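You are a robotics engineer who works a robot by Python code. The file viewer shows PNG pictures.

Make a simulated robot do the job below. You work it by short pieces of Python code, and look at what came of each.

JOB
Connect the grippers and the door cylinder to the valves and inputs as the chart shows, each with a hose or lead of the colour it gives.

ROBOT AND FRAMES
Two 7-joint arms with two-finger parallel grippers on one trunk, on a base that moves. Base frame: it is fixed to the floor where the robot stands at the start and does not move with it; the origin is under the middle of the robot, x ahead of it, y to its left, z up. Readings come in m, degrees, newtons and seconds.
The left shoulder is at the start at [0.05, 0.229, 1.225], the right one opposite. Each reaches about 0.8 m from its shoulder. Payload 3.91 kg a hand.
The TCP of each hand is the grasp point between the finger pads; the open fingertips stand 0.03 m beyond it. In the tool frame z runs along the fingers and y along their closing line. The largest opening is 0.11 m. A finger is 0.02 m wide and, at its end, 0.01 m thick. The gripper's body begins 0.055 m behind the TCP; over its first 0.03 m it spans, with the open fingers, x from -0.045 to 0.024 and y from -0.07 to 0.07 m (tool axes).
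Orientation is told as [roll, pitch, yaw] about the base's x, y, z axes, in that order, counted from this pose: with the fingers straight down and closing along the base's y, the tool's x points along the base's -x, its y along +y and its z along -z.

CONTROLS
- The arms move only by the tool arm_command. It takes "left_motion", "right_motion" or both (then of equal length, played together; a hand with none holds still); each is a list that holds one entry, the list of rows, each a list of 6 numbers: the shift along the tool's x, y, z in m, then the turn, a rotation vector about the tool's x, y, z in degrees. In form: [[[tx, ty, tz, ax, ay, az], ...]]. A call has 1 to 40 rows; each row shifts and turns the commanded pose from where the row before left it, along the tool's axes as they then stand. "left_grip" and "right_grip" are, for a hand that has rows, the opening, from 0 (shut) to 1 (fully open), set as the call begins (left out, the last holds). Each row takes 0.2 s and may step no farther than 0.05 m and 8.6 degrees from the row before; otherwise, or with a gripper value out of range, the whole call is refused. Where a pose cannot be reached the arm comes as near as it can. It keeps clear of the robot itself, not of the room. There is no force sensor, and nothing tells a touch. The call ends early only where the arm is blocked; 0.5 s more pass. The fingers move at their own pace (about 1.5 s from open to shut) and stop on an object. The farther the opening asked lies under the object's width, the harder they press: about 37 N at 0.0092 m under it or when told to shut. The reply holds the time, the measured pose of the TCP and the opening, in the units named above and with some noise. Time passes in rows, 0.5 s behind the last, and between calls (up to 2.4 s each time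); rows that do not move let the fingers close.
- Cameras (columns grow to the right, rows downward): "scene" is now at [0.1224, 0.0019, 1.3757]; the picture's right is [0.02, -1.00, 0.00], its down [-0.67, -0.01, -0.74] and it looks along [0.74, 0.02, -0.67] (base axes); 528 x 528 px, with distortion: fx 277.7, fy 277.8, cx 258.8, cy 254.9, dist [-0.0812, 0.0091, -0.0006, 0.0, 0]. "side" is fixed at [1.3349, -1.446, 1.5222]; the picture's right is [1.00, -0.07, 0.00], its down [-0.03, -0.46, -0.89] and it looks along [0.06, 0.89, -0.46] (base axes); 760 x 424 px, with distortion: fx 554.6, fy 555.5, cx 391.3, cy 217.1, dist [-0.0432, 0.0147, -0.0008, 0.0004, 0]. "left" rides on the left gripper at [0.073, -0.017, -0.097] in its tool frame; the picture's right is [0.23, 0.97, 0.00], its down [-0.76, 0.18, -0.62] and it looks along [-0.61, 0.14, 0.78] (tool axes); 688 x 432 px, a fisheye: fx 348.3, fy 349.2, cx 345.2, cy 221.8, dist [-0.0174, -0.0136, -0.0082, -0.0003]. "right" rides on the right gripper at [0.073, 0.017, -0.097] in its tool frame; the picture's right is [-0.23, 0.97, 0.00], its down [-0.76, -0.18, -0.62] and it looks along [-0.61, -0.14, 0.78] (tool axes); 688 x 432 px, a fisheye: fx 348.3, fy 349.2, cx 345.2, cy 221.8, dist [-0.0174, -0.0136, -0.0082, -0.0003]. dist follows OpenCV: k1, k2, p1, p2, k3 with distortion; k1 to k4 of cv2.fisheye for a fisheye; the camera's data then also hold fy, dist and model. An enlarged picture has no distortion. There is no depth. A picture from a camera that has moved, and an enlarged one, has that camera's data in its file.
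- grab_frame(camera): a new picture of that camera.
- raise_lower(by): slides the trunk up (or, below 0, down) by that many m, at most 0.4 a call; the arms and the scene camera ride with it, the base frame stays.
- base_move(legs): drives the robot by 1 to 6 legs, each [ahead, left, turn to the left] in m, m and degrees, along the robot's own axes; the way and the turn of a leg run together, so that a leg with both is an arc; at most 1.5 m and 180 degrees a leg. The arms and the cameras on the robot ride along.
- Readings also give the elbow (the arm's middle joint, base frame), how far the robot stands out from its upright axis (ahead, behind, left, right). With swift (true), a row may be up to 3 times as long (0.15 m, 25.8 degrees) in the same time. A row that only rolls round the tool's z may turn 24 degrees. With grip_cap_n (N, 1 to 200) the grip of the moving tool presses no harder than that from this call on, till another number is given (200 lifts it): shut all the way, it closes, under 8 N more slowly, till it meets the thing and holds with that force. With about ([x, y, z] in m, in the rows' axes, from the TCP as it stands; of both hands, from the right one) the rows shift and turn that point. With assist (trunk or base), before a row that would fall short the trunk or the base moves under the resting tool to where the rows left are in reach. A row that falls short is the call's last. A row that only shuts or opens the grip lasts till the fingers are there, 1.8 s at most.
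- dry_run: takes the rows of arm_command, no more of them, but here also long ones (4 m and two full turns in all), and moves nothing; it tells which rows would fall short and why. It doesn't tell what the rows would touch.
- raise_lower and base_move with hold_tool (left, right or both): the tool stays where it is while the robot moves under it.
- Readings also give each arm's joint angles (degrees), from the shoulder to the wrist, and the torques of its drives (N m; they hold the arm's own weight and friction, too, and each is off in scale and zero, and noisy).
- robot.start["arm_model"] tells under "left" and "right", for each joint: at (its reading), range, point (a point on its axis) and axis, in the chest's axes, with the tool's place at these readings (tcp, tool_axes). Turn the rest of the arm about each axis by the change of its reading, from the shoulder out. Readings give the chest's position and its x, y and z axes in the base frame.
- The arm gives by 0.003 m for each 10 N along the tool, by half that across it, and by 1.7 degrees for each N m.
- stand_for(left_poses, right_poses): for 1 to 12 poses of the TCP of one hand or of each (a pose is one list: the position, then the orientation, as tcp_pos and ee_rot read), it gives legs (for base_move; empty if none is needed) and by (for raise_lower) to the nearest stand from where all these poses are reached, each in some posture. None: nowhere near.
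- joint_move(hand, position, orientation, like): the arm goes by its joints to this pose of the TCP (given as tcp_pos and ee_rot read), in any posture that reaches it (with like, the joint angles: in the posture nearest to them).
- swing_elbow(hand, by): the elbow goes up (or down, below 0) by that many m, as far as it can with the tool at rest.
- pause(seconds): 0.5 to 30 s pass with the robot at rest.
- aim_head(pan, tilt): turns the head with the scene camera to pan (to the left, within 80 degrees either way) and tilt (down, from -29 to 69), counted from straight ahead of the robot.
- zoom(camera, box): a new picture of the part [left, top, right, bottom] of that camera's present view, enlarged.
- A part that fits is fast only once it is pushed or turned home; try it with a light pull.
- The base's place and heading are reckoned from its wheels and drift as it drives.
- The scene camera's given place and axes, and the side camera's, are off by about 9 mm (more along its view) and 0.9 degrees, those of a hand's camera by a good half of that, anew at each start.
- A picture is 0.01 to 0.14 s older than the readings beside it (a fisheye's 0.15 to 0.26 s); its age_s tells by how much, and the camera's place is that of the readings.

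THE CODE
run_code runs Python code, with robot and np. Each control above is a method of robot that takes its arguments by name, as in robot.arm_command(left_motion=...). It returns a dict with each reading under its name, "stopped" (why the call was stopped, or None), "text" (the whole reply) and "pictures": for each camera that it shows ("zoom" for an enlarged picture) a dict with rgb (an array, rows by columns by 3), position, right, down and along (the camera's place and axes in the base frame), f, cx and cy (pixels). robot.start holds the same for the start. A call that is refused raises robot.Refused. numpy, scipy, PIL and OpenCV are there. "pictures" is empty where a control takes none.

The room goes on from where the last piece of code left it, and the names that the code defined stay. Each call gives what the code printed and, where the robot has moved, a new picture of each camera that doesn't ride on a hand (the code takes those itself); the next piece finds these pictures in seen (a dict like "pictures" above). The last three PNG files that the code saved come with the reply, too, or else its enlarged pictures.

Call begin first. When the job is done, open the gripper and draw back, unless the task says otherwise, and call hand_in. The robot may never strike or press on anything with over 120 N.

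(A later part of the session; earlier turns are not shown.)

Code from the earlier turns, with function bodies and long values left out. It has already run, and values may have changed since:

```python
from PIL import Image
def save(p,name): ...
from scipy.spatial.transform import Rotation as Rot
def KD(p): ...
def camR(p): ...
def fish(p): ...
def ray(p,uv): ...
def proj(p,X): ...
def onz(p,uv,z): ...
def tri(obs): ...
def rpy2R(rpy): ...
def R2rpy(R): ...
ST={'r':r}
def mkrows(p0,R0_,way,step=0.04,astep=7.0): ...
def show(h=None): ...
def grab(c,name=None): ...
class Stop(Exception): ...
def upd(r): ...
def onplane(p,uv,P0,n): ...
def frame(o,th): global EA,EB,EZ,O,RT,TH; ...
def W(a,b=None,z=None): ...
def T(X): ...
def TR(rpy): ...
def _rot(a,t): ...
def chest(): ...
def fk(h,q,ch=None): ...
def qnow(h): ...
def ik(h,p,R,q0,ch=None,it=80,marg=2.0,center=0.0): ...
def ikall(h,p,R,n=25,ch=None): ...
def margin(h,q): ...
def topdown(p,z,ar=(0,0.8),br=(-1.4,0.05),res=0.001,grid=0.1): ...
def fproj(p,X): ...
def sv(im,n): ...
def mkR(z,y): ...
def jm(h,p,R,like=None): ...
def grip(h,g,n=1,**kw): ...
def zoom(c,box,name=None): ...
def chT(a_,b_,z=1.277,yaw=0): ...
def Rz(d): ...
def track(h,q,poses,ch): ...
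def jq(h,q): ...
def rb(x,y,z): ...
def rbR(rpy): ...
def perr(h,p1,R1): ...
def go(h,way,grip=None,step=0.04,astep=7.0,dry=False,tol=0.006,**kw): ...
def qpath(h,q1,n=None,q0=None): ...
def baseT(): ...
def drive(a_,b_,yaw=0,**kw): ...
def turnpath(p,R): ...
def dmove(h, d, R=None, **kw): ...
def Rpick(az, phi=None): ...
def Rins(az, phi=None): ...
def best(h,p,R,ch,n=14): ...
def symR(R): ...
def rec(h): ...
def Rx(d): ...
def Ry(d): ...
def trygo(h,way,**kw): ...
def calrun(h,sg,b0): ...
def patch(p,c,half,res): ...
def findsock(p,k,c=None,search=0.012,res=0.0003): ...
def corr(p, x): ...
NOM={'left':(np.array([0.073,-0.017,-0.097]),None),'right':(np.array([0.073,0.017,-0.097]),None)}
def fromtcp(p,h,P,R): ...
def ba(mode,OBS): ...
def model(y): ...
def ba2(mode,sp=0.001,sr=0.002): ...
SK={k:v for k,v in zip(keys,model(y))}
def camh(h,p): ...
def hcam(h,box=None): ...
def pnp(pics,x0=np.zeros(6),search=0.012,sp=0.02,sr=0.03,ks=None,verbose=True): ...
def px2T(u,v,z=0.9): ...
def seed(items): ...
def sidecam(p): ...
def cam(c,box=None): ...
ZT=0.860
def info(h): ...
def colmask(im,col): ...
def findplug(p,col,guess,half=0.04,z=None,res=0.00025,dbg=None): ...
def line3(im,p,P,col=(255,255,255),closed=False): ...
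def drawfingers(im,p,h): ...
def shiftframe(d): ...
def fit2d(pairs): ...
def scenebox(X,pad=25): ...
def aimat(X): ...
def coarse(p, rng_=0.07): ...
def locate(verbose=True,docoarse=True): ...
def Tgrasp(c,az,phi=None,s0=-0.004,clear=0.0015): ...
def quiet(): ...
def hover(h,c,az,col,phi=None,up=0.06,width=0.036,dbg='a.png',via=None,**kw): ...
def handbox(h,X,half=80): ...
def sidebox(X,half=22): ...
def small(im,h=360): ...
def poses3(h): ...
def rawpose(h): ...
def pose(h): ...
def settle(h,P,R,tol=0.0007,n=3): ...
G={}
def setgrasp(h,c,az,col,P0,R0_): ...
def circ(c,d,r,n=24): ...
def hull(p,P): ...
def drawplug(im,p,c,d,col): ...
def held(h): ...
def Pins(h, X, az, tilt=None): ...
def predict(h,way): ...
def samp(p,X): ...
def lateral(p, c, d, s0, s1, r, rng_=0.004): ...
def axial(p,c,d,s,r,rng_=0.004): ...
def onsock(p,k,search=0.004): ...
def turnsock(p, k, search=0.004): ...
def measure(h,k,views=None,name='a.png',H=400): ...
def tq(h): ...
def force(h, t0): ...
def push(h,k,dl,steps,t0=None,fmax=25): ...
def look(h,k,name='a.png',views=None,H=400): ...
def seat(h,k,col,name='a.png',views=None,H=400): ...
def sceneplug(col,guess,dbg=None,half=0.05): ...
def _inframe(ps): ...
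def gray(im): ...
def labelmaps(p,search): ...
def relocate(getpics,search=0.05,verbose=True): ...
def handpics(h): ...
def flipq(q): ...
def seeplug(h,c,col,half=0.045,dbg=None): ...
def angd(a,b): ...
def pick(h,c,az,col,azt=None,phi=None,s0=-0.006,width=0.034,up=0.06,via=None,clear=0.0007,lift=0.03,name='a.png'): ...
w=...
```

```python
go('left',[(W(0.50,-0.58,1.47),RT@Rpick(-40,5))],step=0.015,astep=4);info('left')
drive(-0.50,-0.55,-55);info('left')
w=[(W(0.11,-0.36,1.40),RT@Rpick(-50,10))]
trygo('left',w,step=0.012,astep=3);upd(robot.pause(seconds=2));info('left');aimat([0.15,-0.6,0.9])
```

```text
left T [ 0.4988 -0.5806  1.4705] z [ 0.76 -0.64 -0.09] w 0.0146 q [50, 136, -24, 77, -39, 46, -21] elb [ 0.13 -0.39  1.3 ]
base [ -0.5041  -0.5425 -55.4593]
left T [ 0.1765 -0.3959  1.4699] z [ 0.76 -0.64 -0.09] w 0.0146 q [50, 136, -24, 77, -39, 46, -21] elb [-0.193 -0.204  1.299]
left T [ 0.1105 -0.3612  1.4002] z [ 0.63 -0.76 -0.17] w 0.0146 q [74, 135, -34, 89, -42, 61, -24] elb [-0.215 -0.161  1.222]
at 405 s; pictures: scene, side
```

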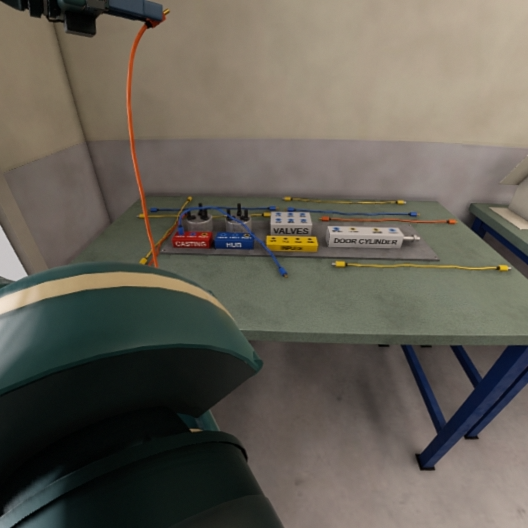

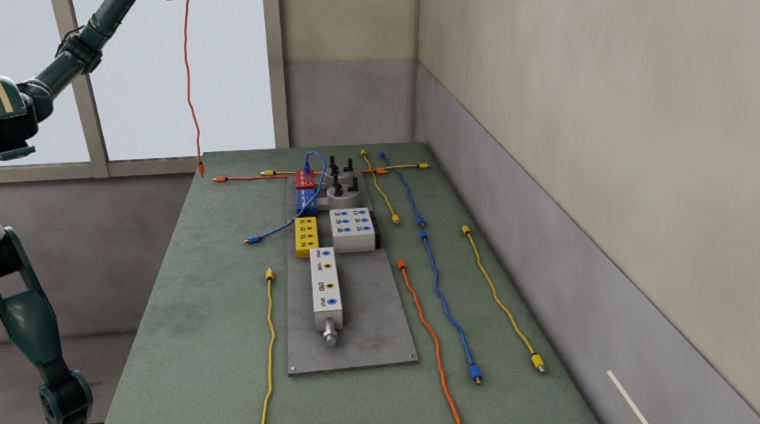

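```python
def scenepics():
    out=[]
    for ks in (['CO','HP'],['X1','X4','1A','3A'],['DO','DS']):
        bx=scenebox([SK[k] for k in ks],22)
        if bx[2]-bx[0]>20 and bx[3]-bx[1]>20: out.append(cam('scene',bx))
    return out
relocate(scenepics)
print('low plug',T(onplane(cam('side'),(202,178),W(0,-0.33,0),EB)),'hand',T(pose('left')[0]))
def laydown(h,az,a_,b_,phi,via):
    # put the held plug down with its middle at (a_,b_), pointing to az
    R=Rpick(az,phi);P=np.array([a_,b_,ZT+0.0085])-R@G[h]['c']
    w=via+[(W(P+[0,0,0.02]),RT@R)]
    t=go(h,w+[(W(P),RT@R)],dry=True)['text']
    if 'short' in t: print(t);raise Stop('dry')
    go(h,w,step=0.02,astep=4);go(h,[(W(P),RT@R)],step=0.006);grip(h,0.03/0.11);del G[h]
    go(h,[(W(P+[0,0,0.08]),RT@R)],step=0.02)
p=T(pose('left')[0])
w=[(W(0.125,-0.365,1.325),RT@Rpick(-60,15)),(W(0.11,-0.50,1.21),RT@Rpick(-75,25)),(W(0.10,-0.66,1.07),RT@Rpick(-85,35)),(W(0.10,-0.76,0.96),RT@Rpick(-90,40))]
print(predict('left',w)[::4].round(2));quiet()
```

```text
coarse [ 7.78  -0.007  0.     0.   ]
fine 20 labels [ 0.0001  0.0001 -0.0899] median err 0.00014 base [ -0.4975  -0.5443 -55.3694]
low plug [ 0.0802 -0.33    0.921 ] hand [ 0.117  -0.3622  1.4002]
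[[ 78.06 133.71 -37.46  89.21 -41.07  63.44 -27.36   0.    -0.2   -0.16   1.2 ]
 [ 86.58 130.52 -51.31  96.86 -40.16  65.88 -35.49   0.    -0.19  -0.16   1.17]
 [ 86.24 125.29 -61.37 107.3  -42.33  59.33 -37.82   0.    -0.16  -0.17   1.17]
 [ 80.92 117.23 -67.88 113.37 -49.02  48.6  -36.49   0.    -0.12  -0.2    1.17]
 [ 73.09 103.83 -70.19 112.97 -59.79  41.02 -31.33   0.    -0.06  -0.24   1.17]
 [ 67.01  86.64 -74.2  105.18 -72.34  35.25 -27.06   0.    -0.01  -0.31   1.14]]
at 405 s; pictures: none, as the robot has not moved
```

```python
laydown('left',-90,0.10,-0.795,40,w);info('left')
go('left',[(W(0.15,-0.72,1.15),RT@Rpick(-70,50))]);info('left');quiet()
```

```text
left T [ 0.0998 -0.7768  0.9701] z [ 0.   -0.76 -0.65] w 0.0296 q [67, 79, -73, 100, -78, 37, -23] elb [ 0.007 -0.344  1.122]
left T [ 0.1508 -0.7181  1.1521] z [ 0.21 -0.61 -0.76] w 0.0296 q [88, 77, -59, 95, -89, 78, 3] elb [ 0.013 -0.358  1.154]
at 417 s; pictures: scene, side
```

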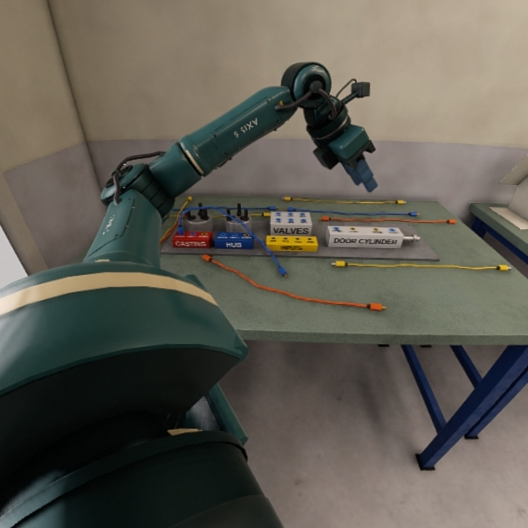

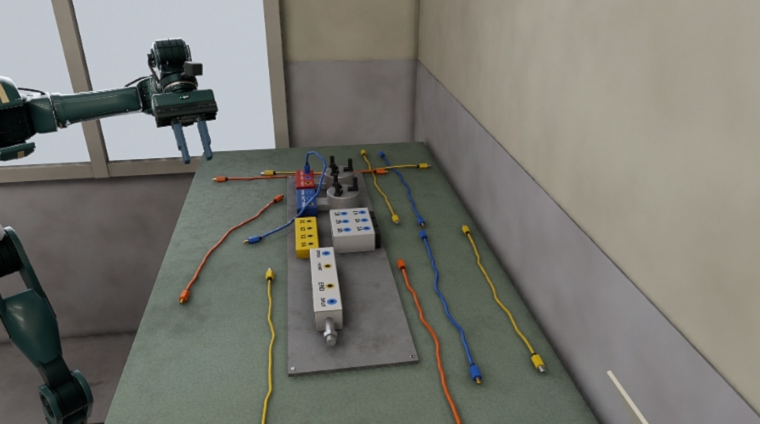

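```python
drive(-0.27,-1.0,-55)
go('left',[(W(0.33,-0.95,1.10),RT@Rpick(-120,85))]);info('left');upd(robot.pause(seconds=0.5))
save(cam('left'),'a.png');relocate(lambda:handpics('left'))
```

```text
base [ -0.2624  -1.014  -55.5694]
left T [ 0.3286 -0.9519  1.0995] z [-0.04 -0.07 -1.  ] w 0.0296 q [85, 102, -59, 103, -78, 113, -59] elb [ 0.18  -0.716  1.158]
coarse [ 0.932  0.002 -0.01   0.   ]
fine 3 labels [-0.     -0.0002 -0.0472] median err 0.0002 base [ -0.2643  -1.0042 -55.5222]
at 423 s; pictures: scene, side, a.png
```

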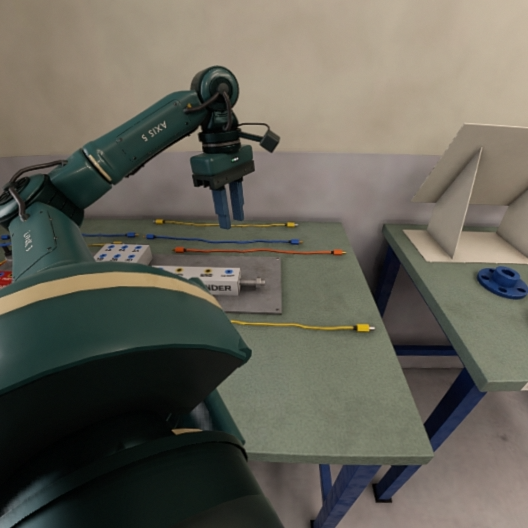

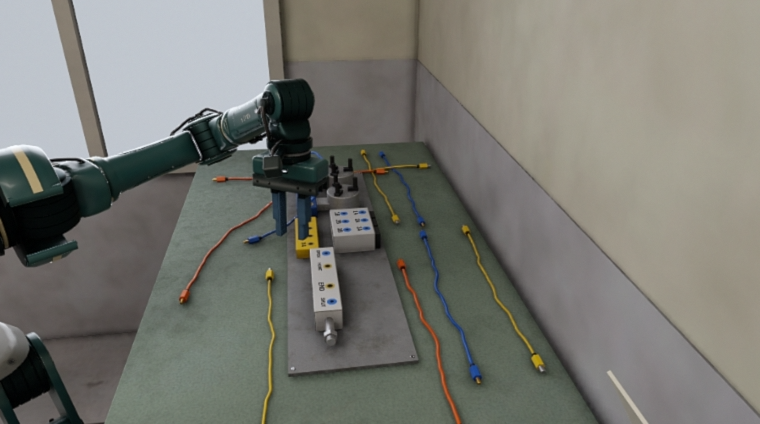

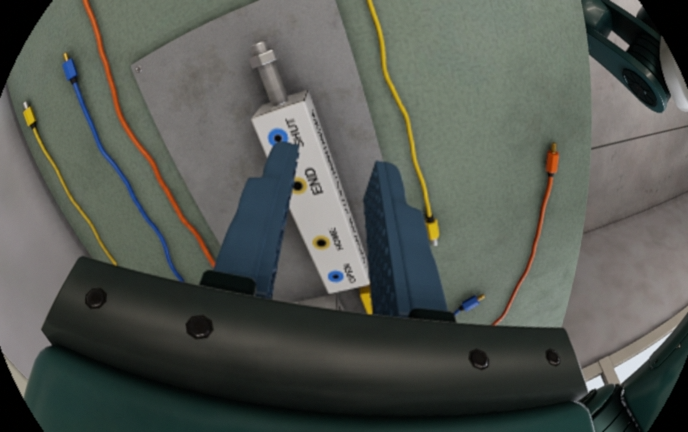

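```python
upd(robot.aim_head(pan=10,tilt=60));P1=cam('scene');save(P1,'a.png')
go('left',[(W(0.12,-1.12,1.10),RT@Rpick(-120,85))]);upd(robot.pause(seconds=0.5))
P2=cam('right');save(P2,'b.png');info('right')
```

```text
right T [-0.2432 -1.4732  1.0908] z [ 0.32 -0.28 -0.9 ] w 0.1097 q [108, 71, -85, 130, 91, -85, 45] elb [-0.595 -1.433  1.189]
at 427 s; pictures: scene, side, a.png, b.png
```

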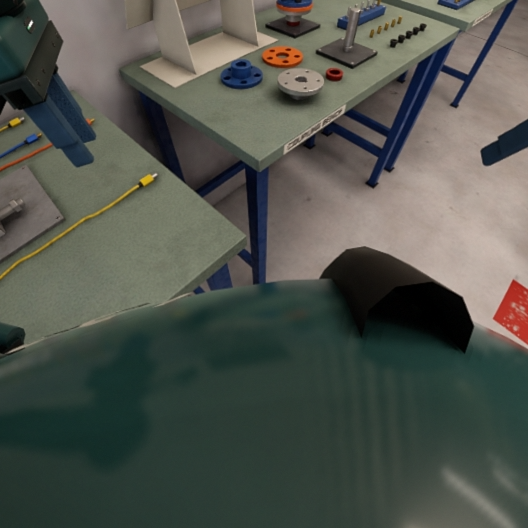

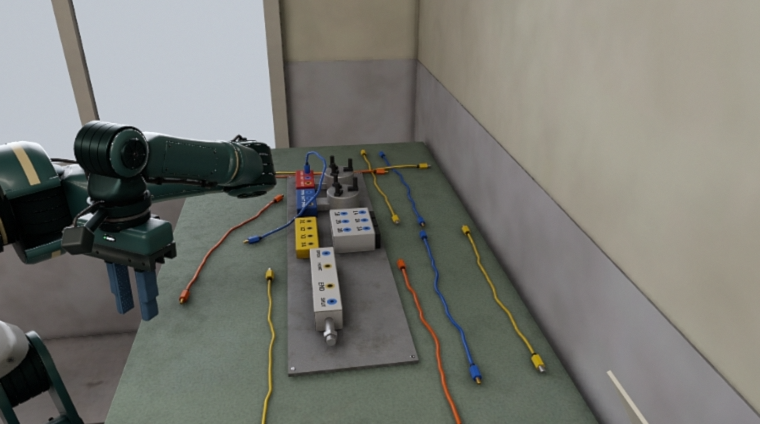

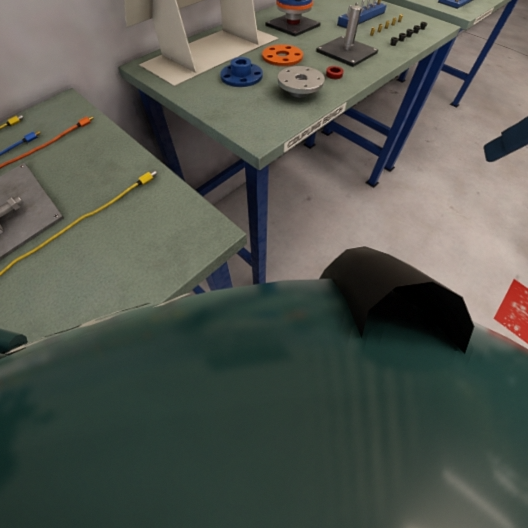

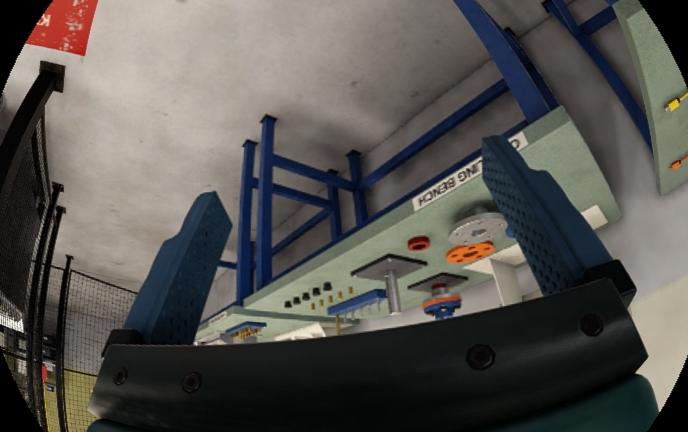

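```python
trygo('right',[(W(-0.13,-1.50,1.0),RT@Rins(10,10)),(W(-0.08,-1.50,0.98),RT@Rins(80,0))]);upd(robot.pause(seconds=0.5));info('right')
P2=cam('right');im=P2['rgb'].copy()
for a_,b_,col in [(0.07,-1.22,(255,255,0))]: line3(im,P2,[W(a_,b_,z) for z in np.linspace(0,0.86,12)],col)
sv(im,'a.png')
```

```text
right T [-0.0796 -1.4998  0.9803] z [ 0.  0. -1.] w 0.1097 q [95, 30, -93, 86, 95, -90, -80] elb [-0.381 -1.482  1.167]
at 432 s; pictures: scene, side, a.png
```

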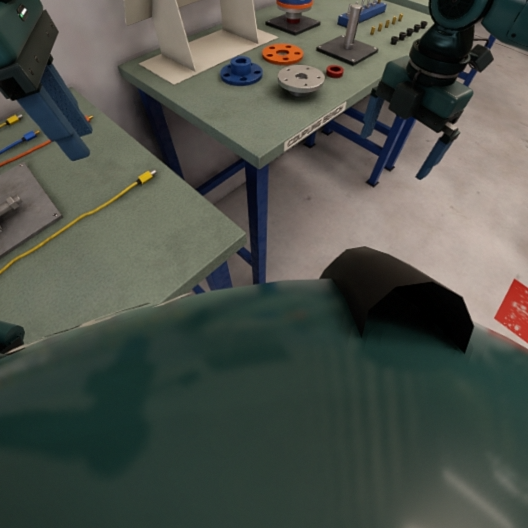

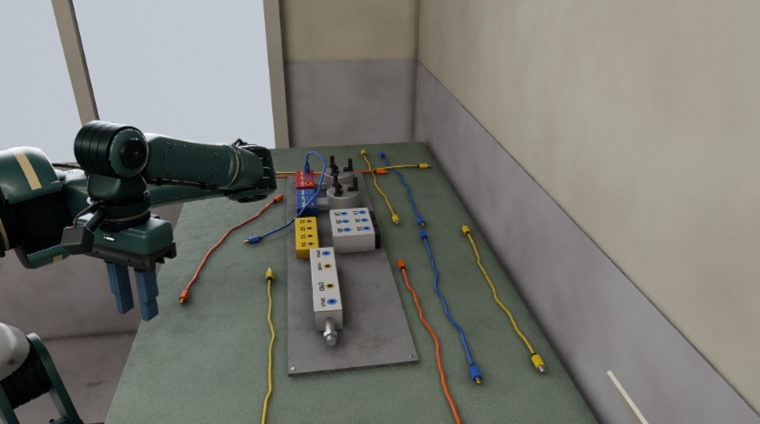

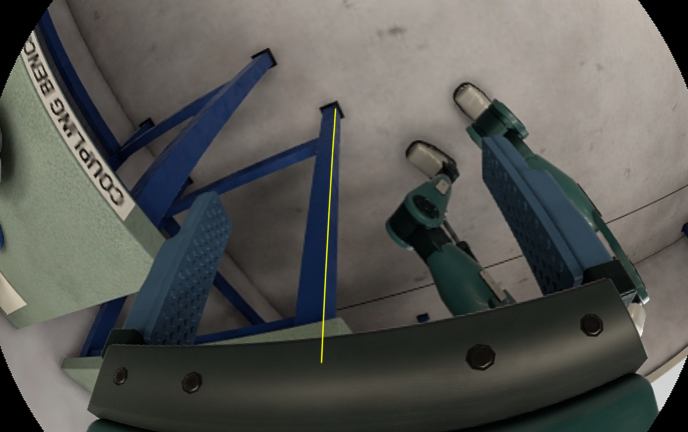

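```python
bb=baseT();print(bb)
print('leg foot',T(onz(P2,(331,110),0.005)),'left toe',T(onz(P2,(407,150),0.03)))
lat=RT@Rz(bb[2])@[0,1,0]
for y in (0.10,0.14):
    X=T(onplane(P2,(388,224),W(bb[0],bb[1],0)+y*lat,lat));print('knee tip',X,Rz(-bb[2])@(X-[bb[0],bb[1],0]))
quiet()
```

```text
[ -0.2643  -1.0042 -55.5222]
leg foot [ 0.0836 -1.2213  0.005 ] left toe [-0.0998 -1.0031  0.03  ]
knee tip [-0.0277 -1.172   0.5801] [0.2723 0.1    0.5801]
knee tip [-0.0168 -1.1173  0.5129] [0.2334 0.14   0.5129]
at 432 s; pictures: none, as the robot has not moved
```

```python
go('right',[(W(-0.2,-1.48,1.0),RT@Rins(10,10)),(rb(0.40,-0.25,1.1),chest()[1]@Rins(15,25))])
go('left',[(W(0.3,-0.98,1.10),RT@Rpick(-110,80))])
drive(-0.18,-0.98,-55.5);upd(robot.pause(seconds=0.5));relocate(lambda:handpics('left'),0.012)
pick('left',(0.721,-1.087),-91,'yellow',azt=-52,phi=40,s0=0.0,width=0.042,lift=0.02,via=[(W(0.55,-1.02,1.08),RT@Rpick(-60,55))])
```

```text
base [ -0.1794  -0.9802 -55.5222]
coarse [ 0.707  0.003  0.002 -0.5  ]
Traceback (most recent call last):
  File "code94", line 4, in <module>
    drive(-0.18,-0.98,-55.5);upd(robot.pause(seconds=0.5));relocate(lambda:handpics('left'),0.012)
                                                           ~~~~~~~~^^^^^^^^^^^^^^^^^^^^^^^^^^^^^^^
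  File "code80", line 60, in relocate
    if len(pairs)<3: raise Stop('too few labels %d'%len(pairs))
                     ^^^^^^^^^^^^^^^^^^^^^^^^^^^^^^^^^^^^^^^^^^
Stop: too few labels 2
at 440 s; pictures: scene, side
```

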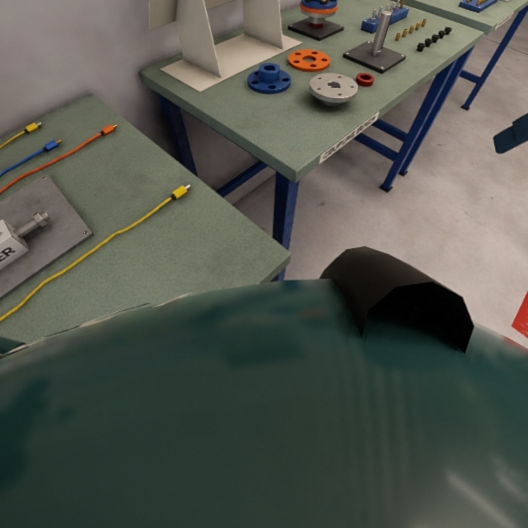

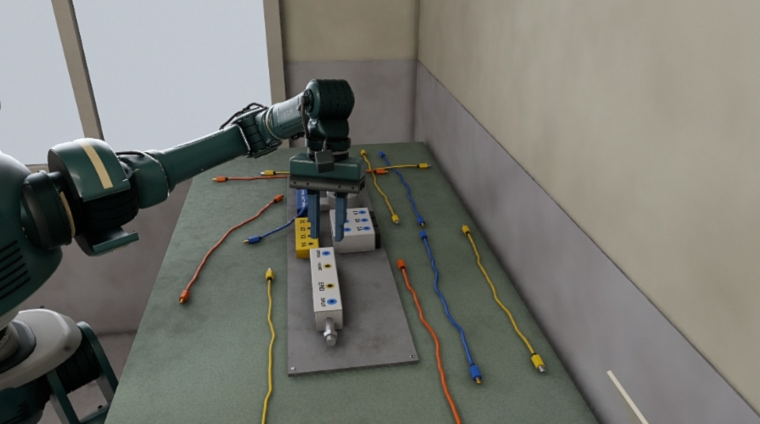

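```python
pick('left',(0.721,-1.087),-91,'yellow',azt=-52,phi=40,s0=0.0,width=0.042,lift=0.02,via=[(W(0.55,-1.02,1.08),RT@Rpick(-60,55))])
```

```text
plug [ 0.7232 -1.0775] -91.0 1.11
off mm [ 0.3  0.5 -0.1] width 0.0256
left T [ 0.7121 -1.065   0.9075] z [ 0.47 -0.6  -0.64] w 0.0256 q [62, 61, -59, 29, -65, 43, -50] elb [ 0.339 -0.866  1.078]
at 450 s; pictures: scene, side, a.png
```

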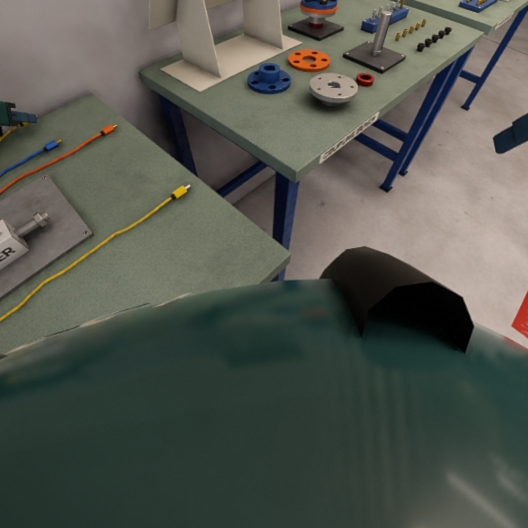

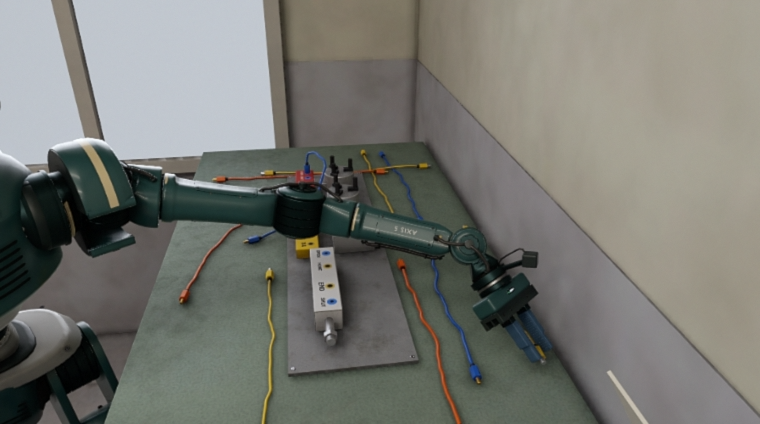

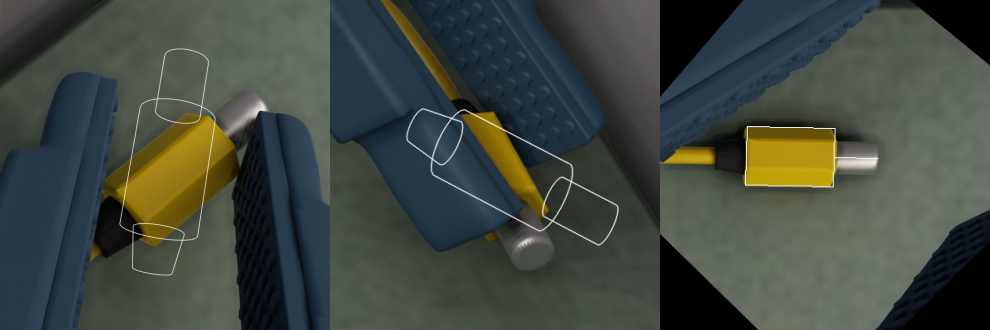

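```python
laydown('left',-20,0.688,-1.065,40,[])
c,az,sc=seeplug('left',(0.688,-1.065),'yellow');print(c,az,sc)
pick('left',c,az,'yellow',phi=42,s0=-0.003,lift=0.02)
```

```text
[ 0.688  -1.0677  0.867 ] -75.0 1.1065236330032349
left hand would fall short: row 9, 10 (row 9: the arm is stretched; short by 0.018 m and 0.0 degrees; the last pose is in reach with the trunk moved by -0.1 m; with assist the robot looks for a place from which the rows are in reach)
Traceback (most recent call last):
  File "code96", line 4, in <module>
    pick('left',c,az,'yellow',phi=42,s0=-0.003,lift=0.02)
    ~~~~^^^^^^^^^^^^^^^^^^^^^^^^^^^^^^^^^^^^^^^^^^^^^^^^^
  File "code84", line 11, in pick
    if 'short' in t: print(t);raise Stop('dry')
                              ^^^^^^^^^^^^^^^^^
Stop: dry
at 455 s; pictures: scene, side, 578_zoom.png
```

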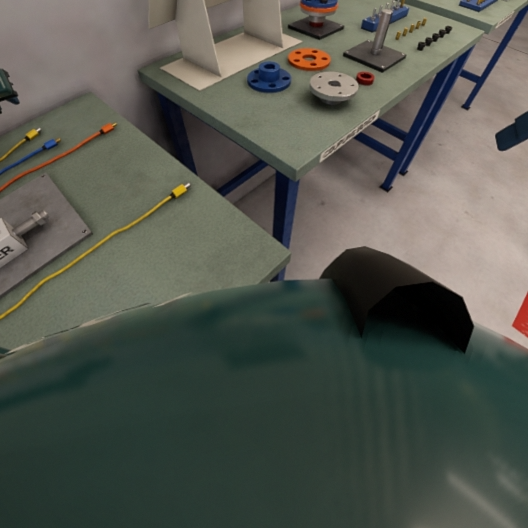

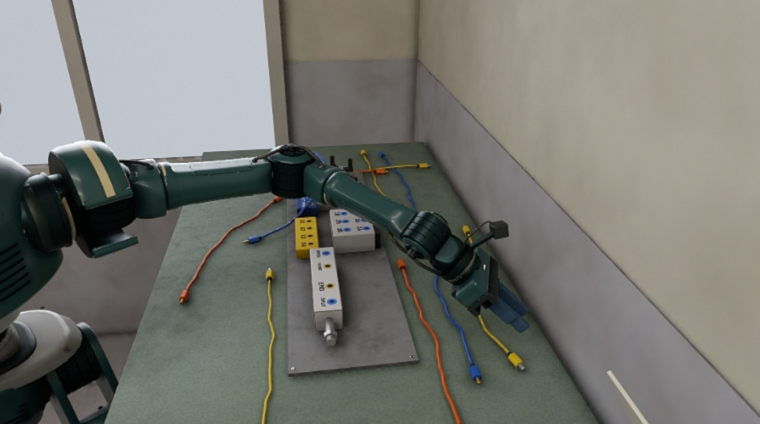

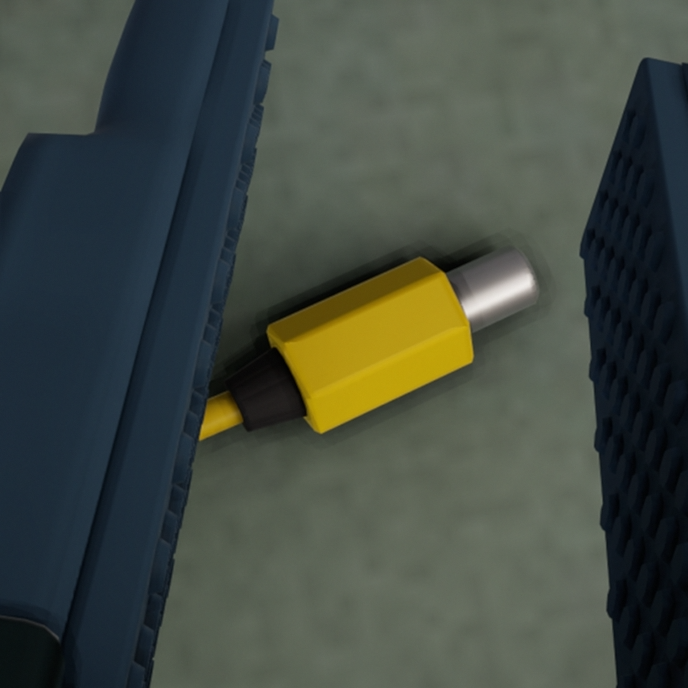

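```python
pick('left',c,az,'yellow',azt=-58,phi=40,s0=-0.002,lift=0.02)
if ST['r']['left_gripper_width']<0.017:
    w=[(W(0.67,-1.03,1.02),RT@Rpick(-55,35)),(W(0.68,-0.93,1.16),RT@Rpick(-40,20)),(W(0.68,-0.84,1.30),RT@Rpick(-25,5)),(W(0.66,-0.82,1.46),RT@Rpick(-15,-5))]
    trygo('left',w,step=0.025,astep=4);upd(robot.pause(seconds=1));info('left')
```

```text
plug [ 0.6872 -1.068 ] -75.0 1.1
off mm [0.9 1.5 0.7] width 0.0148
left T [ 0.6786 -1.0509  0.9085] z [ 0.41 -0.65 -0.64] w 0.0148 q [60, 72, -68, 46, -54, 39, -52] elb [ 0.33  -0.808  1.088]
left T [ 0.6608 -0.821   1.459 ] z [ 0.96 -0.25  0.09] w 0.0147 q [102, 72, -15, 60, -142, 61, -13] elb [ 0.326 -0.801  1.184]
at 470 s; pictures: scene, side, a.png
```

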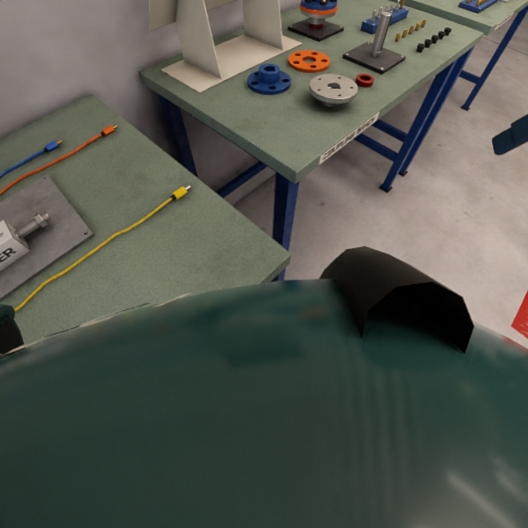

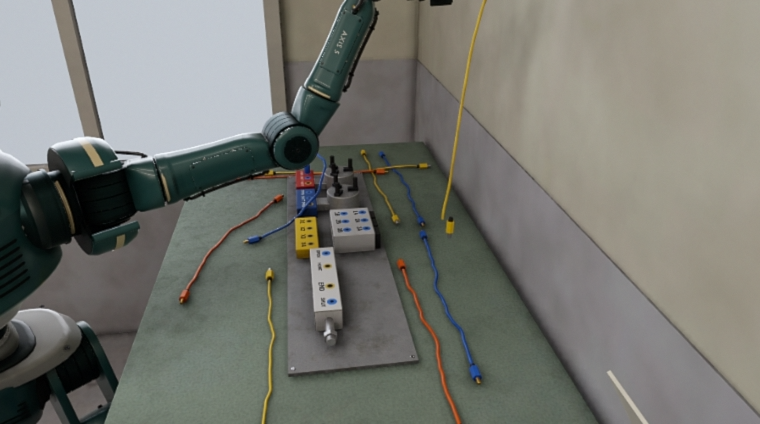

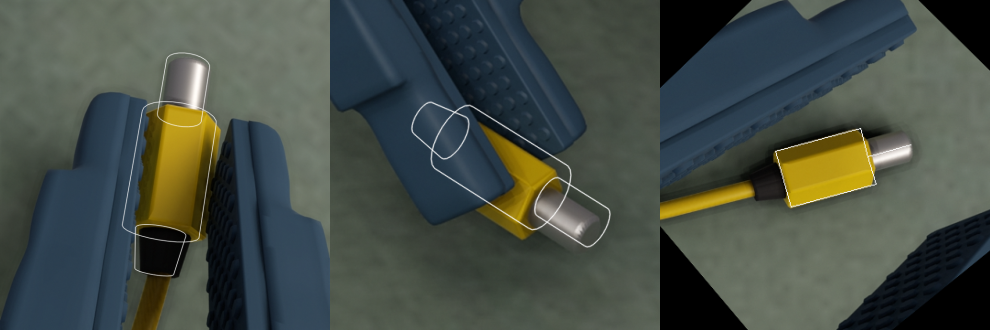

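```python
go('left',[(W(0.58,-0.95,1.47),RT@Rpick(-25,5))],step=0.012,astep=3)
drive(-0.37,-0.98,-55.5);info('left')
w=[(W(0.16,-1.15,1.42),RT@Rpick(-50,10))]
trygo('left',w,step=0.01,astep=3);upd(robot.pause(seconds=4));info('left');aimat([0.25,-1.1,0.9])
```

```text
base [ -0.374   -0.9823 -54.7222]
left T [ 0.3835 -0.9426  1.4709] z [ 0.9  -0.42 -0.09] w 0.0147 q [104, 65, -20, 76, -143, 84, 1] elb [ 0.143 -0.837  1.197]
left T [ 0.1616 -1.1488  1.4175] z [ 0.63 -0.75 -0.17] w 0.0147 q [96, 52, -24, 110, -130, 101, 31] elb [ 0.15  -0.914  1.186]
at 490 s; pictures: scene, side
```

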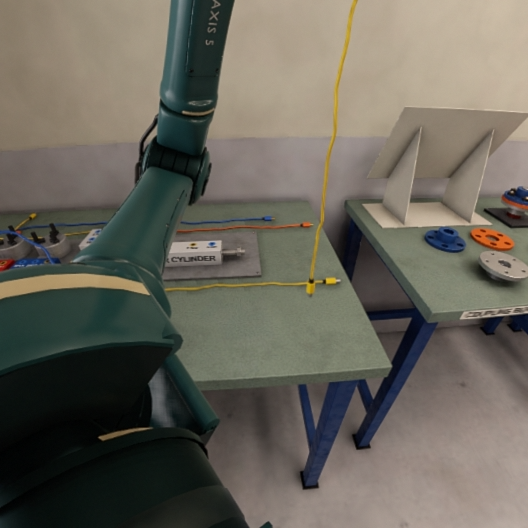

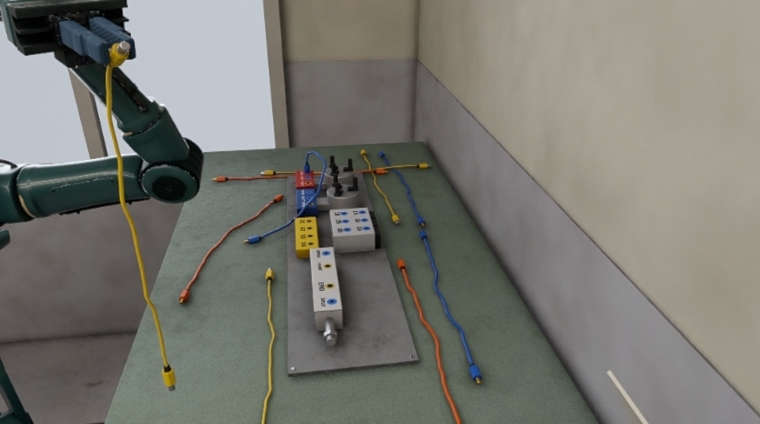

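```python
X,e=tri([(cam('scene'),(310,295)),(cam('side'),(171,389))]);X=T(X);hp=T(pose('left')[0]);print(X,e,hp)
d=hp-X;t0_=np.array([0.075,-1.15,ZT])+d
w=[(W(t0_+[0,0,0.012]),RT@Rpick(-45,10)),(W(t0_+[0.05,0,-0.025]),RT@Rpick(-35,15)),(W(0.27,-1.145,1.2),RT@Rpick(-25,25)),(W(0.40,-1.145,1.04),RT@Rpick(-15,35)),(W(0.47,-1.145,0.95),RT@Rpick(-10,40))]
laydown('left',-8,0.505,-1.15,40,w);go('left',[(W(0.36,-1.0,1.12),RT@Rpick(-50,55))]);info('left');quiet()
```

```text
[ 0.1434 -1.1269  0.9384] [0.00045836351574904025, 0.00045836351574927986] [ 0.1616 -1.1487  1.4175]
left T [ 0.3603 -0.9984  1.1203] z [ 0.37 -0.44 -0.82] w 0.0294 q [74, 93, -51, 88, -90, 78, 0] elb [ 0.094 -0.713  1.158]
at 503 s; pictures: scene, side
```

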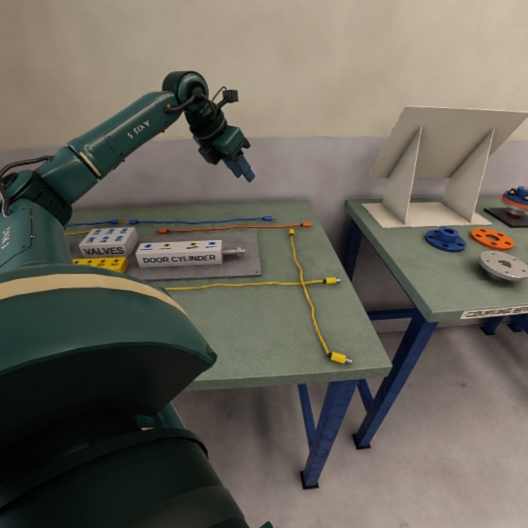

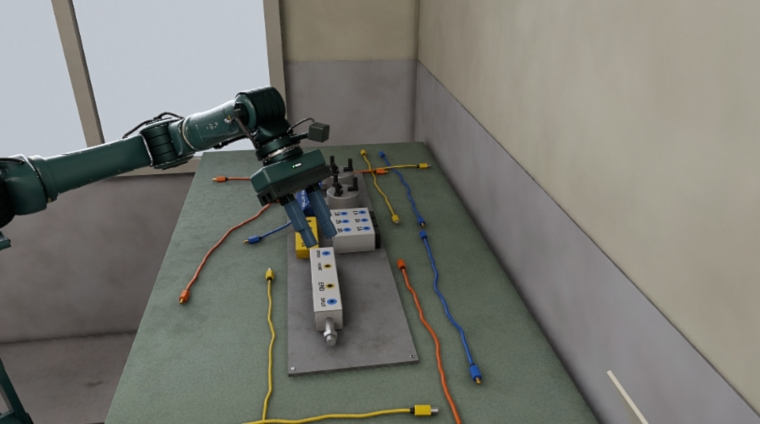

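```python
relocate(scenepics,0.03)
c,az,sc=sceneplug('blue',(0.61,-1.10));print(c,az,sc)
drive(-0.20,-0.98,-55)
pick('left',c,az,'blue',azt=-74,phi=42,s0=-0.002,lift=0.02)
if ST['r']['left_gripper_width']<0.017:
    w=[(W(0.60,-1.05,1.02),RT@Rpick(-65,35)),(W(0.60,-0.96,1.16),RT@Rpick(-55,25)),(W(0.61,-0.87,1.30),RT@Rpick(-40,15)),(W(0.60,-0.85,1.45),RT@Rpick(-35,8))]
    trygo('left',w,step=0.02,astep=4);upd(robot.pause(seconds=3));info('left')
```

```text
coarse [ 4.651 -0.005  0.001  0.5  ]
fine 12 labels [ 0.      0.0001 -0.0917] median err 9e-05 base [ -0.3726  -0.9779 -55.1305]
[ 0.5972 -1.0868  0.867 ] -92.0 0.9116722941398621
base [ -0.1991  -0.9816 -55.1305]
plug [ 0.6097 -1.09  ] -88.0 0.97
off mm [0.3 1.2 0.8] width 0.0145
left T [ 0.6049 -1.0726  0.9077] z [ 0.21 -0.72 -0.66] w 0.0145 q [53, 74, -62, 55, -52, 46, -61] elb [ 0.307 -0.791  1.093]
left T [ 0.6007 -0.8542  1.452 ] z [ 0.81 -0.57 -0.14] w 0.0145 q [22, 115, 11, 54, -66, 53, -18] elb [ 0.226 -0.699  1.276]
at 522 s; pictures: scene, side, a.png
```

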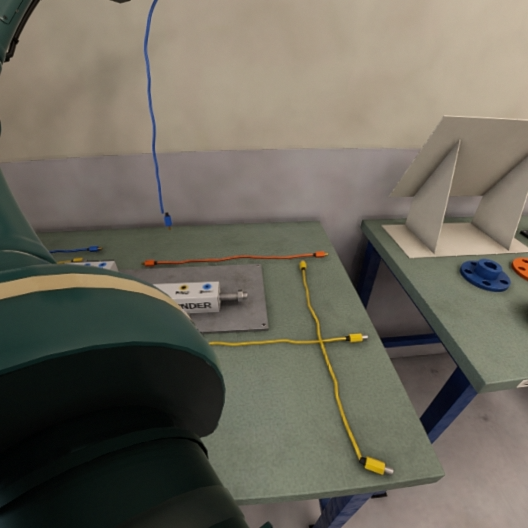

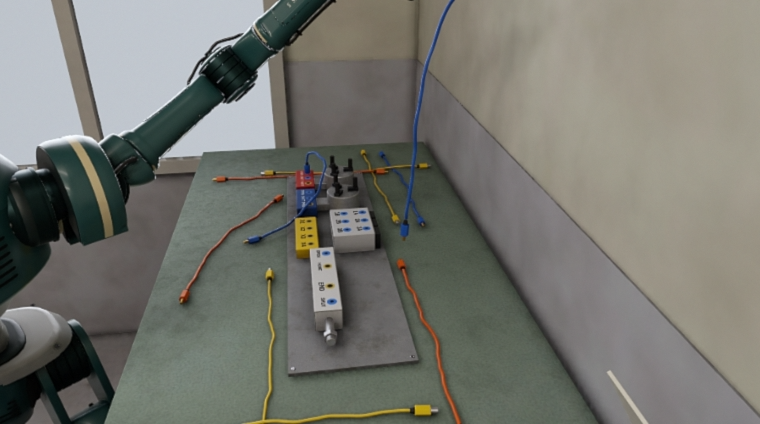

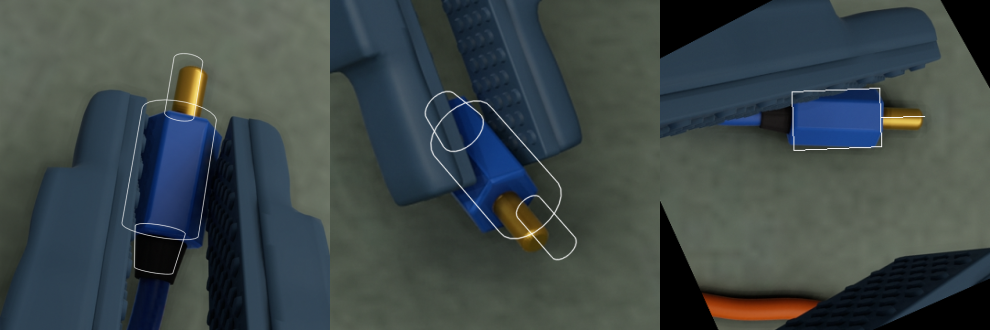

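```python
go('left',[(W(0.52,-0.85,1.46),RT@Rpick(-45,8))],step=0.01,astep=3)
drive(-0.40,-0.95,-55);info('left')
trygo('left',[(W(0.21,-0.77,1.41),RT@Rpick(-60,10))],step=0.01,astep=3);upd(robot.pause(seconds=5));info('left');aimat([0.2,-0.9,0.9]);relocate(scenepics,0.03);quiet()
```

```text
base [ -0.3951  -0.9475 -55.0305]
left T [ 0.3184 -0.8169  1.4582] z [ 0.7  -0.7  -0.14] w 0.0145 q [45, 112, 5, 67, -68, 64, -15] elb [ 0.007 -0.637  1.242]
left T [ 0.2111 -0.7704  1.4103] z [ 0.49 -0.85 -0.18] w 0.0145 q [87, 112, -18, 80, -62, 85, -17] elb [-0.007 -0.603  1.166]
coarse [ 4.807  0.    -0.003  0.   ]
fine 12 labels [-0.0003  0.     -0.0737] median err 0.00014 base [ -0.3948  -0.9456 -54.9568]
at 539 s; pictures: scene, side
```

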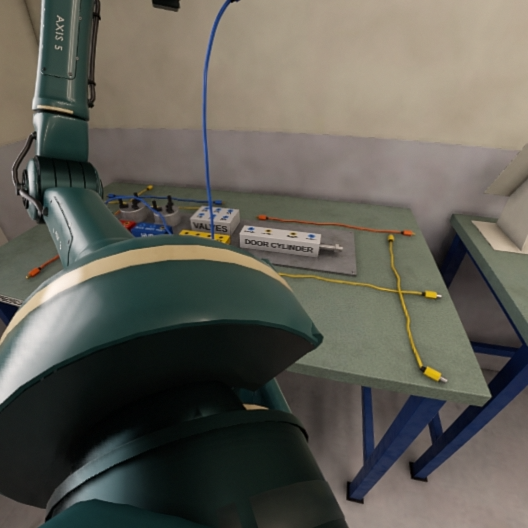

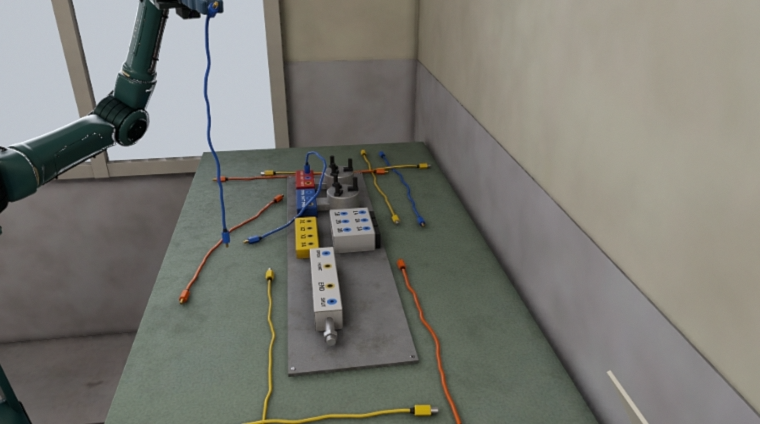

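```python
hp=T(pose('left')[0]);X=T(onz(cam('side'),(227,246),hp[2]-0.479));print(X,hp)
d=hp-X;t0_=np.array([0.19,-0.67,ZT])+d
w=[(W(t0_+[0,0,0.015]),RT@Rpick(-62,10)),(W(t0_+[-0.003,-0.06,-0.025]),RT@Rpick(-68,15)),(W(0.185,-0.92,1.2),RT@Rpick(-80,25)),(W(0.175,-1.08,1.04),RT@Rpick(-88,35)),(W(0.17,-1.15,0.95),RT@Rpick(-90,40))]
go('left',w[:1],step=0.008,astep=3);upd(robot.pause(seconds=2))
laydown('left',-90,0.17,-1.195,42,w[1:]);go('left',[(W(0.2,-1.0,1.12),RT@Rpick(-80,55))]);info('left');quiet()
```

```text
[ 0.1829 -0.7203  0.9313] [ 0.2115 -0.7676  1.4103]
left T [ 0.2022 -0.9984  1.1177] z [ 0.1  -0.57 -0.82] w 0.0296 q [105, 99, -78, 108, -75, 82, -13] elb [ 0.055 -0.652  1.141]
at 556 s; pictures: scene, side
```

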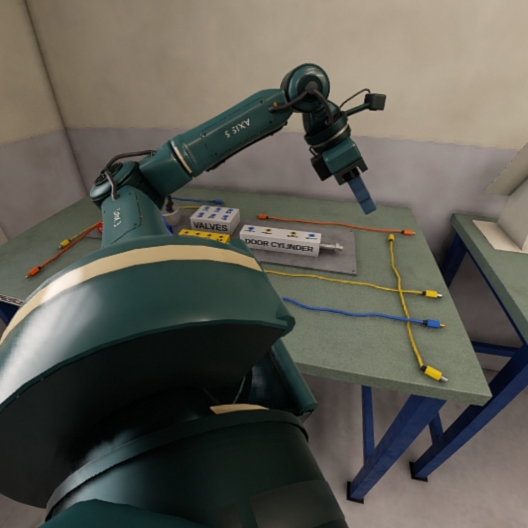

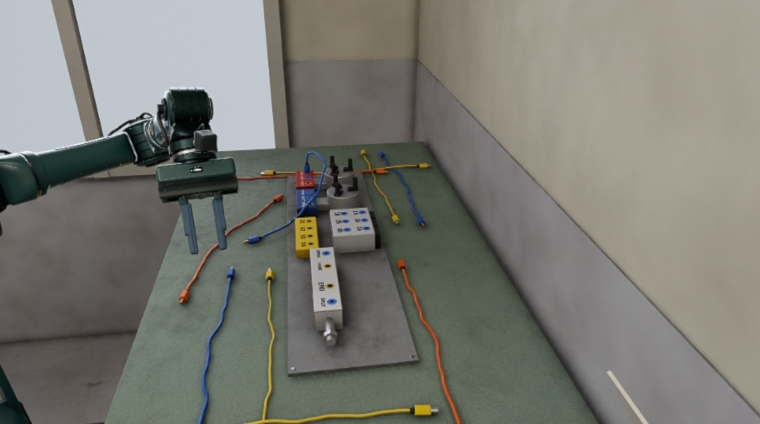

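```python
upd(robot.raise_lower(by=0.13))
go('left',[(rb(0.42,0.28,1.2),chest()[1]@Rpick(-110,80))])
drive(-0.39,-0.6,0);drive(-0.17,-0.58,0);upd(robot.aim_head(pan=0,tilt=45));relocate(scenepics)
c,az,sc=sceneplug('blue',(0.2225,-0.585));print(c,az,sc);info('left');info('right');quiet()
```

```text
base [-0.3959 -0.5877  0.1432]
base [-0.1658 -0.5828  0.1432]
coarse [ 7.709 -0.002  0.018  0.75 ]
fine 20 labels [0.0001 0.0001 0.0591] median err 0.00011 base [-0.1635 -0.5934 -0.6658]
[ 0.2233 -0.586   0.867 ] -157.0 1.0364195108413696
left T [ 0.262  -0.318   1.2012] z [-0.07 -0.16 -0.98] w 0.0296 q [102, 62, -83, 104, -71, 101, -65] elb [ 0.05  -0.099  1.306]
right T [ 0.2365 -0.8496  1.2286] z [ 0.41  0.11 -0.91] w 0.1097 q [109, 70, -82, 128, 93, -88, 43] elb [-0.001 -1.112  1.313]
at 571 s; pictures: scene, side
```

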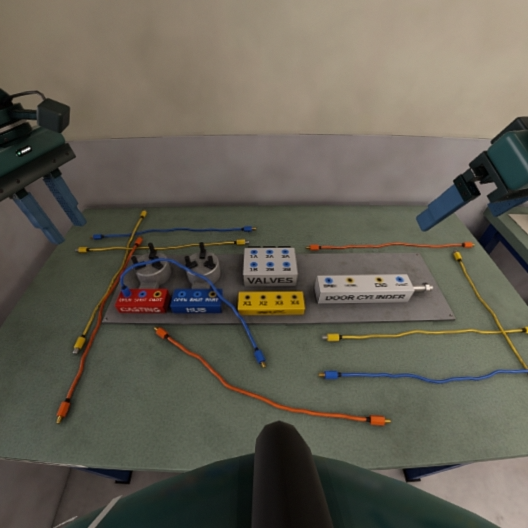

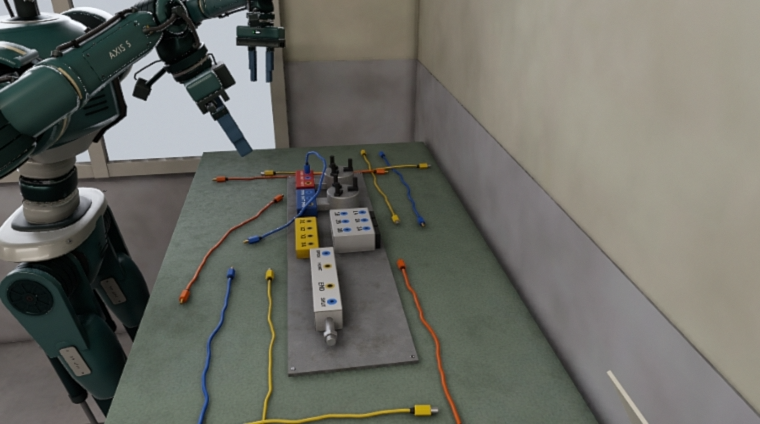

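```python
def simulate(h,q,way,ch=None):
    p,R=fk(h,q,ch)[:2];out=[]
    for p1,R1 in way:
        rv=Rot.from_matrix(R1@R.T).as_rotvec();n=int(max(np.linalg.norm(p1-p)/0.04,np.linalg.norm(rv)/0.2))+1
        for t in np.linspace(0,1,n+1)[1:]:
            q,e=ik(h,p+(p1-p)*t,Rot.from_rotvec(rv*t).as_matrix()@R,q,ch,it=12);out.append(np.r_[q,e,T(fk(h,q,ch)[2][3])])
        p,R=p1,R1
    return np.array(out)
def options(h,c,az,k,azi,st=None):
    ch=None if st is None else chT(*st)
    P,R=Tgrasp(c,az,s0=-0.006);Ri=Rins(azi);Pi=SK[k]+[0,0,0.012]-Ri@[-0.0025,0,0.029]
    way=[(W(P),RT@R),(W(P+[0,0,0.1]),RT@R),(W(Pi+[0,0,0.08]),RT@Ri),(W(Pi),RT@Ri)];res={}
    for sg in (1,-1):
        qs=[]
        for q7 in (-120,0,120):
            q0=[85,45,-88,95,-85 if sg>0 else 95,75*sg,q7];q,e=ik(h,W(P+[0,0,0.12]),RT@R,q0,ch,it=40)
            if e<1e-3 and q[5]*sg>0: qs.append(q)
        if not qs: print(h,sg,'none');continue
        q=max(qs,key=lambda q:margin(h,q));S=simulate(h,q,way,ch);m=min(margin(h,x[:7]) for x in S);res[sg]=(q,m,S[:,7].max())
        print(h,sg,'err',S[:,7].max().round(3),'margin',round(m),'pick',S[3,:7].round().astype(int).tolist(),'ins',S[-1,:7].round().astype(int).tolist(),'elbow b',S[:,9].min().round(2),S[:,9].max().round(2))
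    return res
def centre(h,k,az,views=None,name='b.png'):
    go(h,[Pins(h,SK[k]+[0,0,0.005],az)],step=0.012);upd(robot.pause(seconds=0.5))
    for i in range(4):
        err,dl=measure(h,k,views,name)
        if np.linalg.norm(dl)>0.0055: raise Stop('plug far from where expected')
        if np.hypot(err[0],err[1])<0.0007: break
        dmove(h,RT@np.array([-err[0],-err[1],np.clip(0.004-err[2],-0.002,0.004)]));upd(robot.pause(seconds=0.5))
    G[h]['dl']=dl;G[h]['err']=err;return err,dl
def drivehome(h,k,verbose=False):
    dl=G[h]['dl'];err=G[h]['err'];t0=tq(h);G[h]['t0']=t0;lat=-0.6*err[:2];hist=[];cmd=0
    def st(d):
        dmove(h,RT@np.array(d,float),step=0.002);cw,dw=held(h);e=T(cw+dl+0.024*dw)-SK[k];F=force(h,t0);hist.append((e[2]*1e3,F[2]));return e,F
    ok=False
    for i in range(22):
        e,F=st([lat[0],lat[1],-0.002]);lat=np.clip(-0.00008*F[:2],-0.0005,0.0005) if e[2]<-0.003 else np.zeros(2)
        if e[2]>-0.002 and -F[2]>9: print('does not enter');break
        if e[2]<-0.0105 and -F[2]>17: ok=True;break
        if -F[2]>26: break
    print('  push',' '.join('%.1f/%.0f'%x for x in hist));hist.clear();deep=e[2]
    for i in range(16):
        e,F=st([lat[0],lat[1],0.002 if F[2]<-4 else 0.0012]);lat=np.clip(-0.00008*F[:2],-0.0005,0.0005)
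        if F[2]>(3.5 if ok else -1.5) or e[2]>deep+0.002: break
    print('  pull',' '.join('%.1f/%.0f'%x for x in hist))
    if not ok or e[2]>deep+0.002: look(h,k,'c.png');raise Stop('not home')
    st([0,0,-0.0025])
def release(h,k,views=None,back=0.035,name='c.png'):
    col=G[h]['col'];grip(h,0.0215/0.11);p,R=pose(h);hd=R[:,2].copy();hd[2]=0;hd/=np.linalg.norm(hd)
    go(h,[(p-back*hd+[0,0,0.005],R)],step=0.01);del G[h];upd(robot.pause(seconds=0.5));seat(h,k,col,name,views,H=360)
    go(h,[(p-0.07*hd+[0,0,0.03],R),(p-0.09*hd+[0,0,0.13],R)],step=0.025);DONE[k]=col
DONE={'CO':'blue'}
res=options('left',c,az,'1A',10);quiet()
```

```text
left 1 err 0.0 margin 24 pick [65, 11, -95, 56, -64, 87, -117] ins [83, 3, -119, 67, -137, 59, -77] elbow b -0.37 -0.3
left -1 err 0.0 margin 25 pick [66, 11, -97, 55, 119, -86, 62] ins [85, 2, -122, 67, 45, -58, 104] elbow b -0.38 -0.3
at 571 s; pictures: none, as the robot has not moved
```

```python
go('right',[(W(0.15,-1.0,1.2),RT@Rins(15,25))])
pick('left',c,az,'blue')
```

```text
plug [ 0.221  -0.5855] -157.0 1.1
off mm [-0.1 -0.3 -0.3] width 0.0144
left T [ 0.2394 -0.5786  0.9175] z [-0.66 -0.28 -0.7 ] w 0.0143 q [65, 13, -90, 60, -66, 90, -113] elb [ 0.17  -0.319  1.14 ]
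at 582 s; pictures: scene, side, a.png
```

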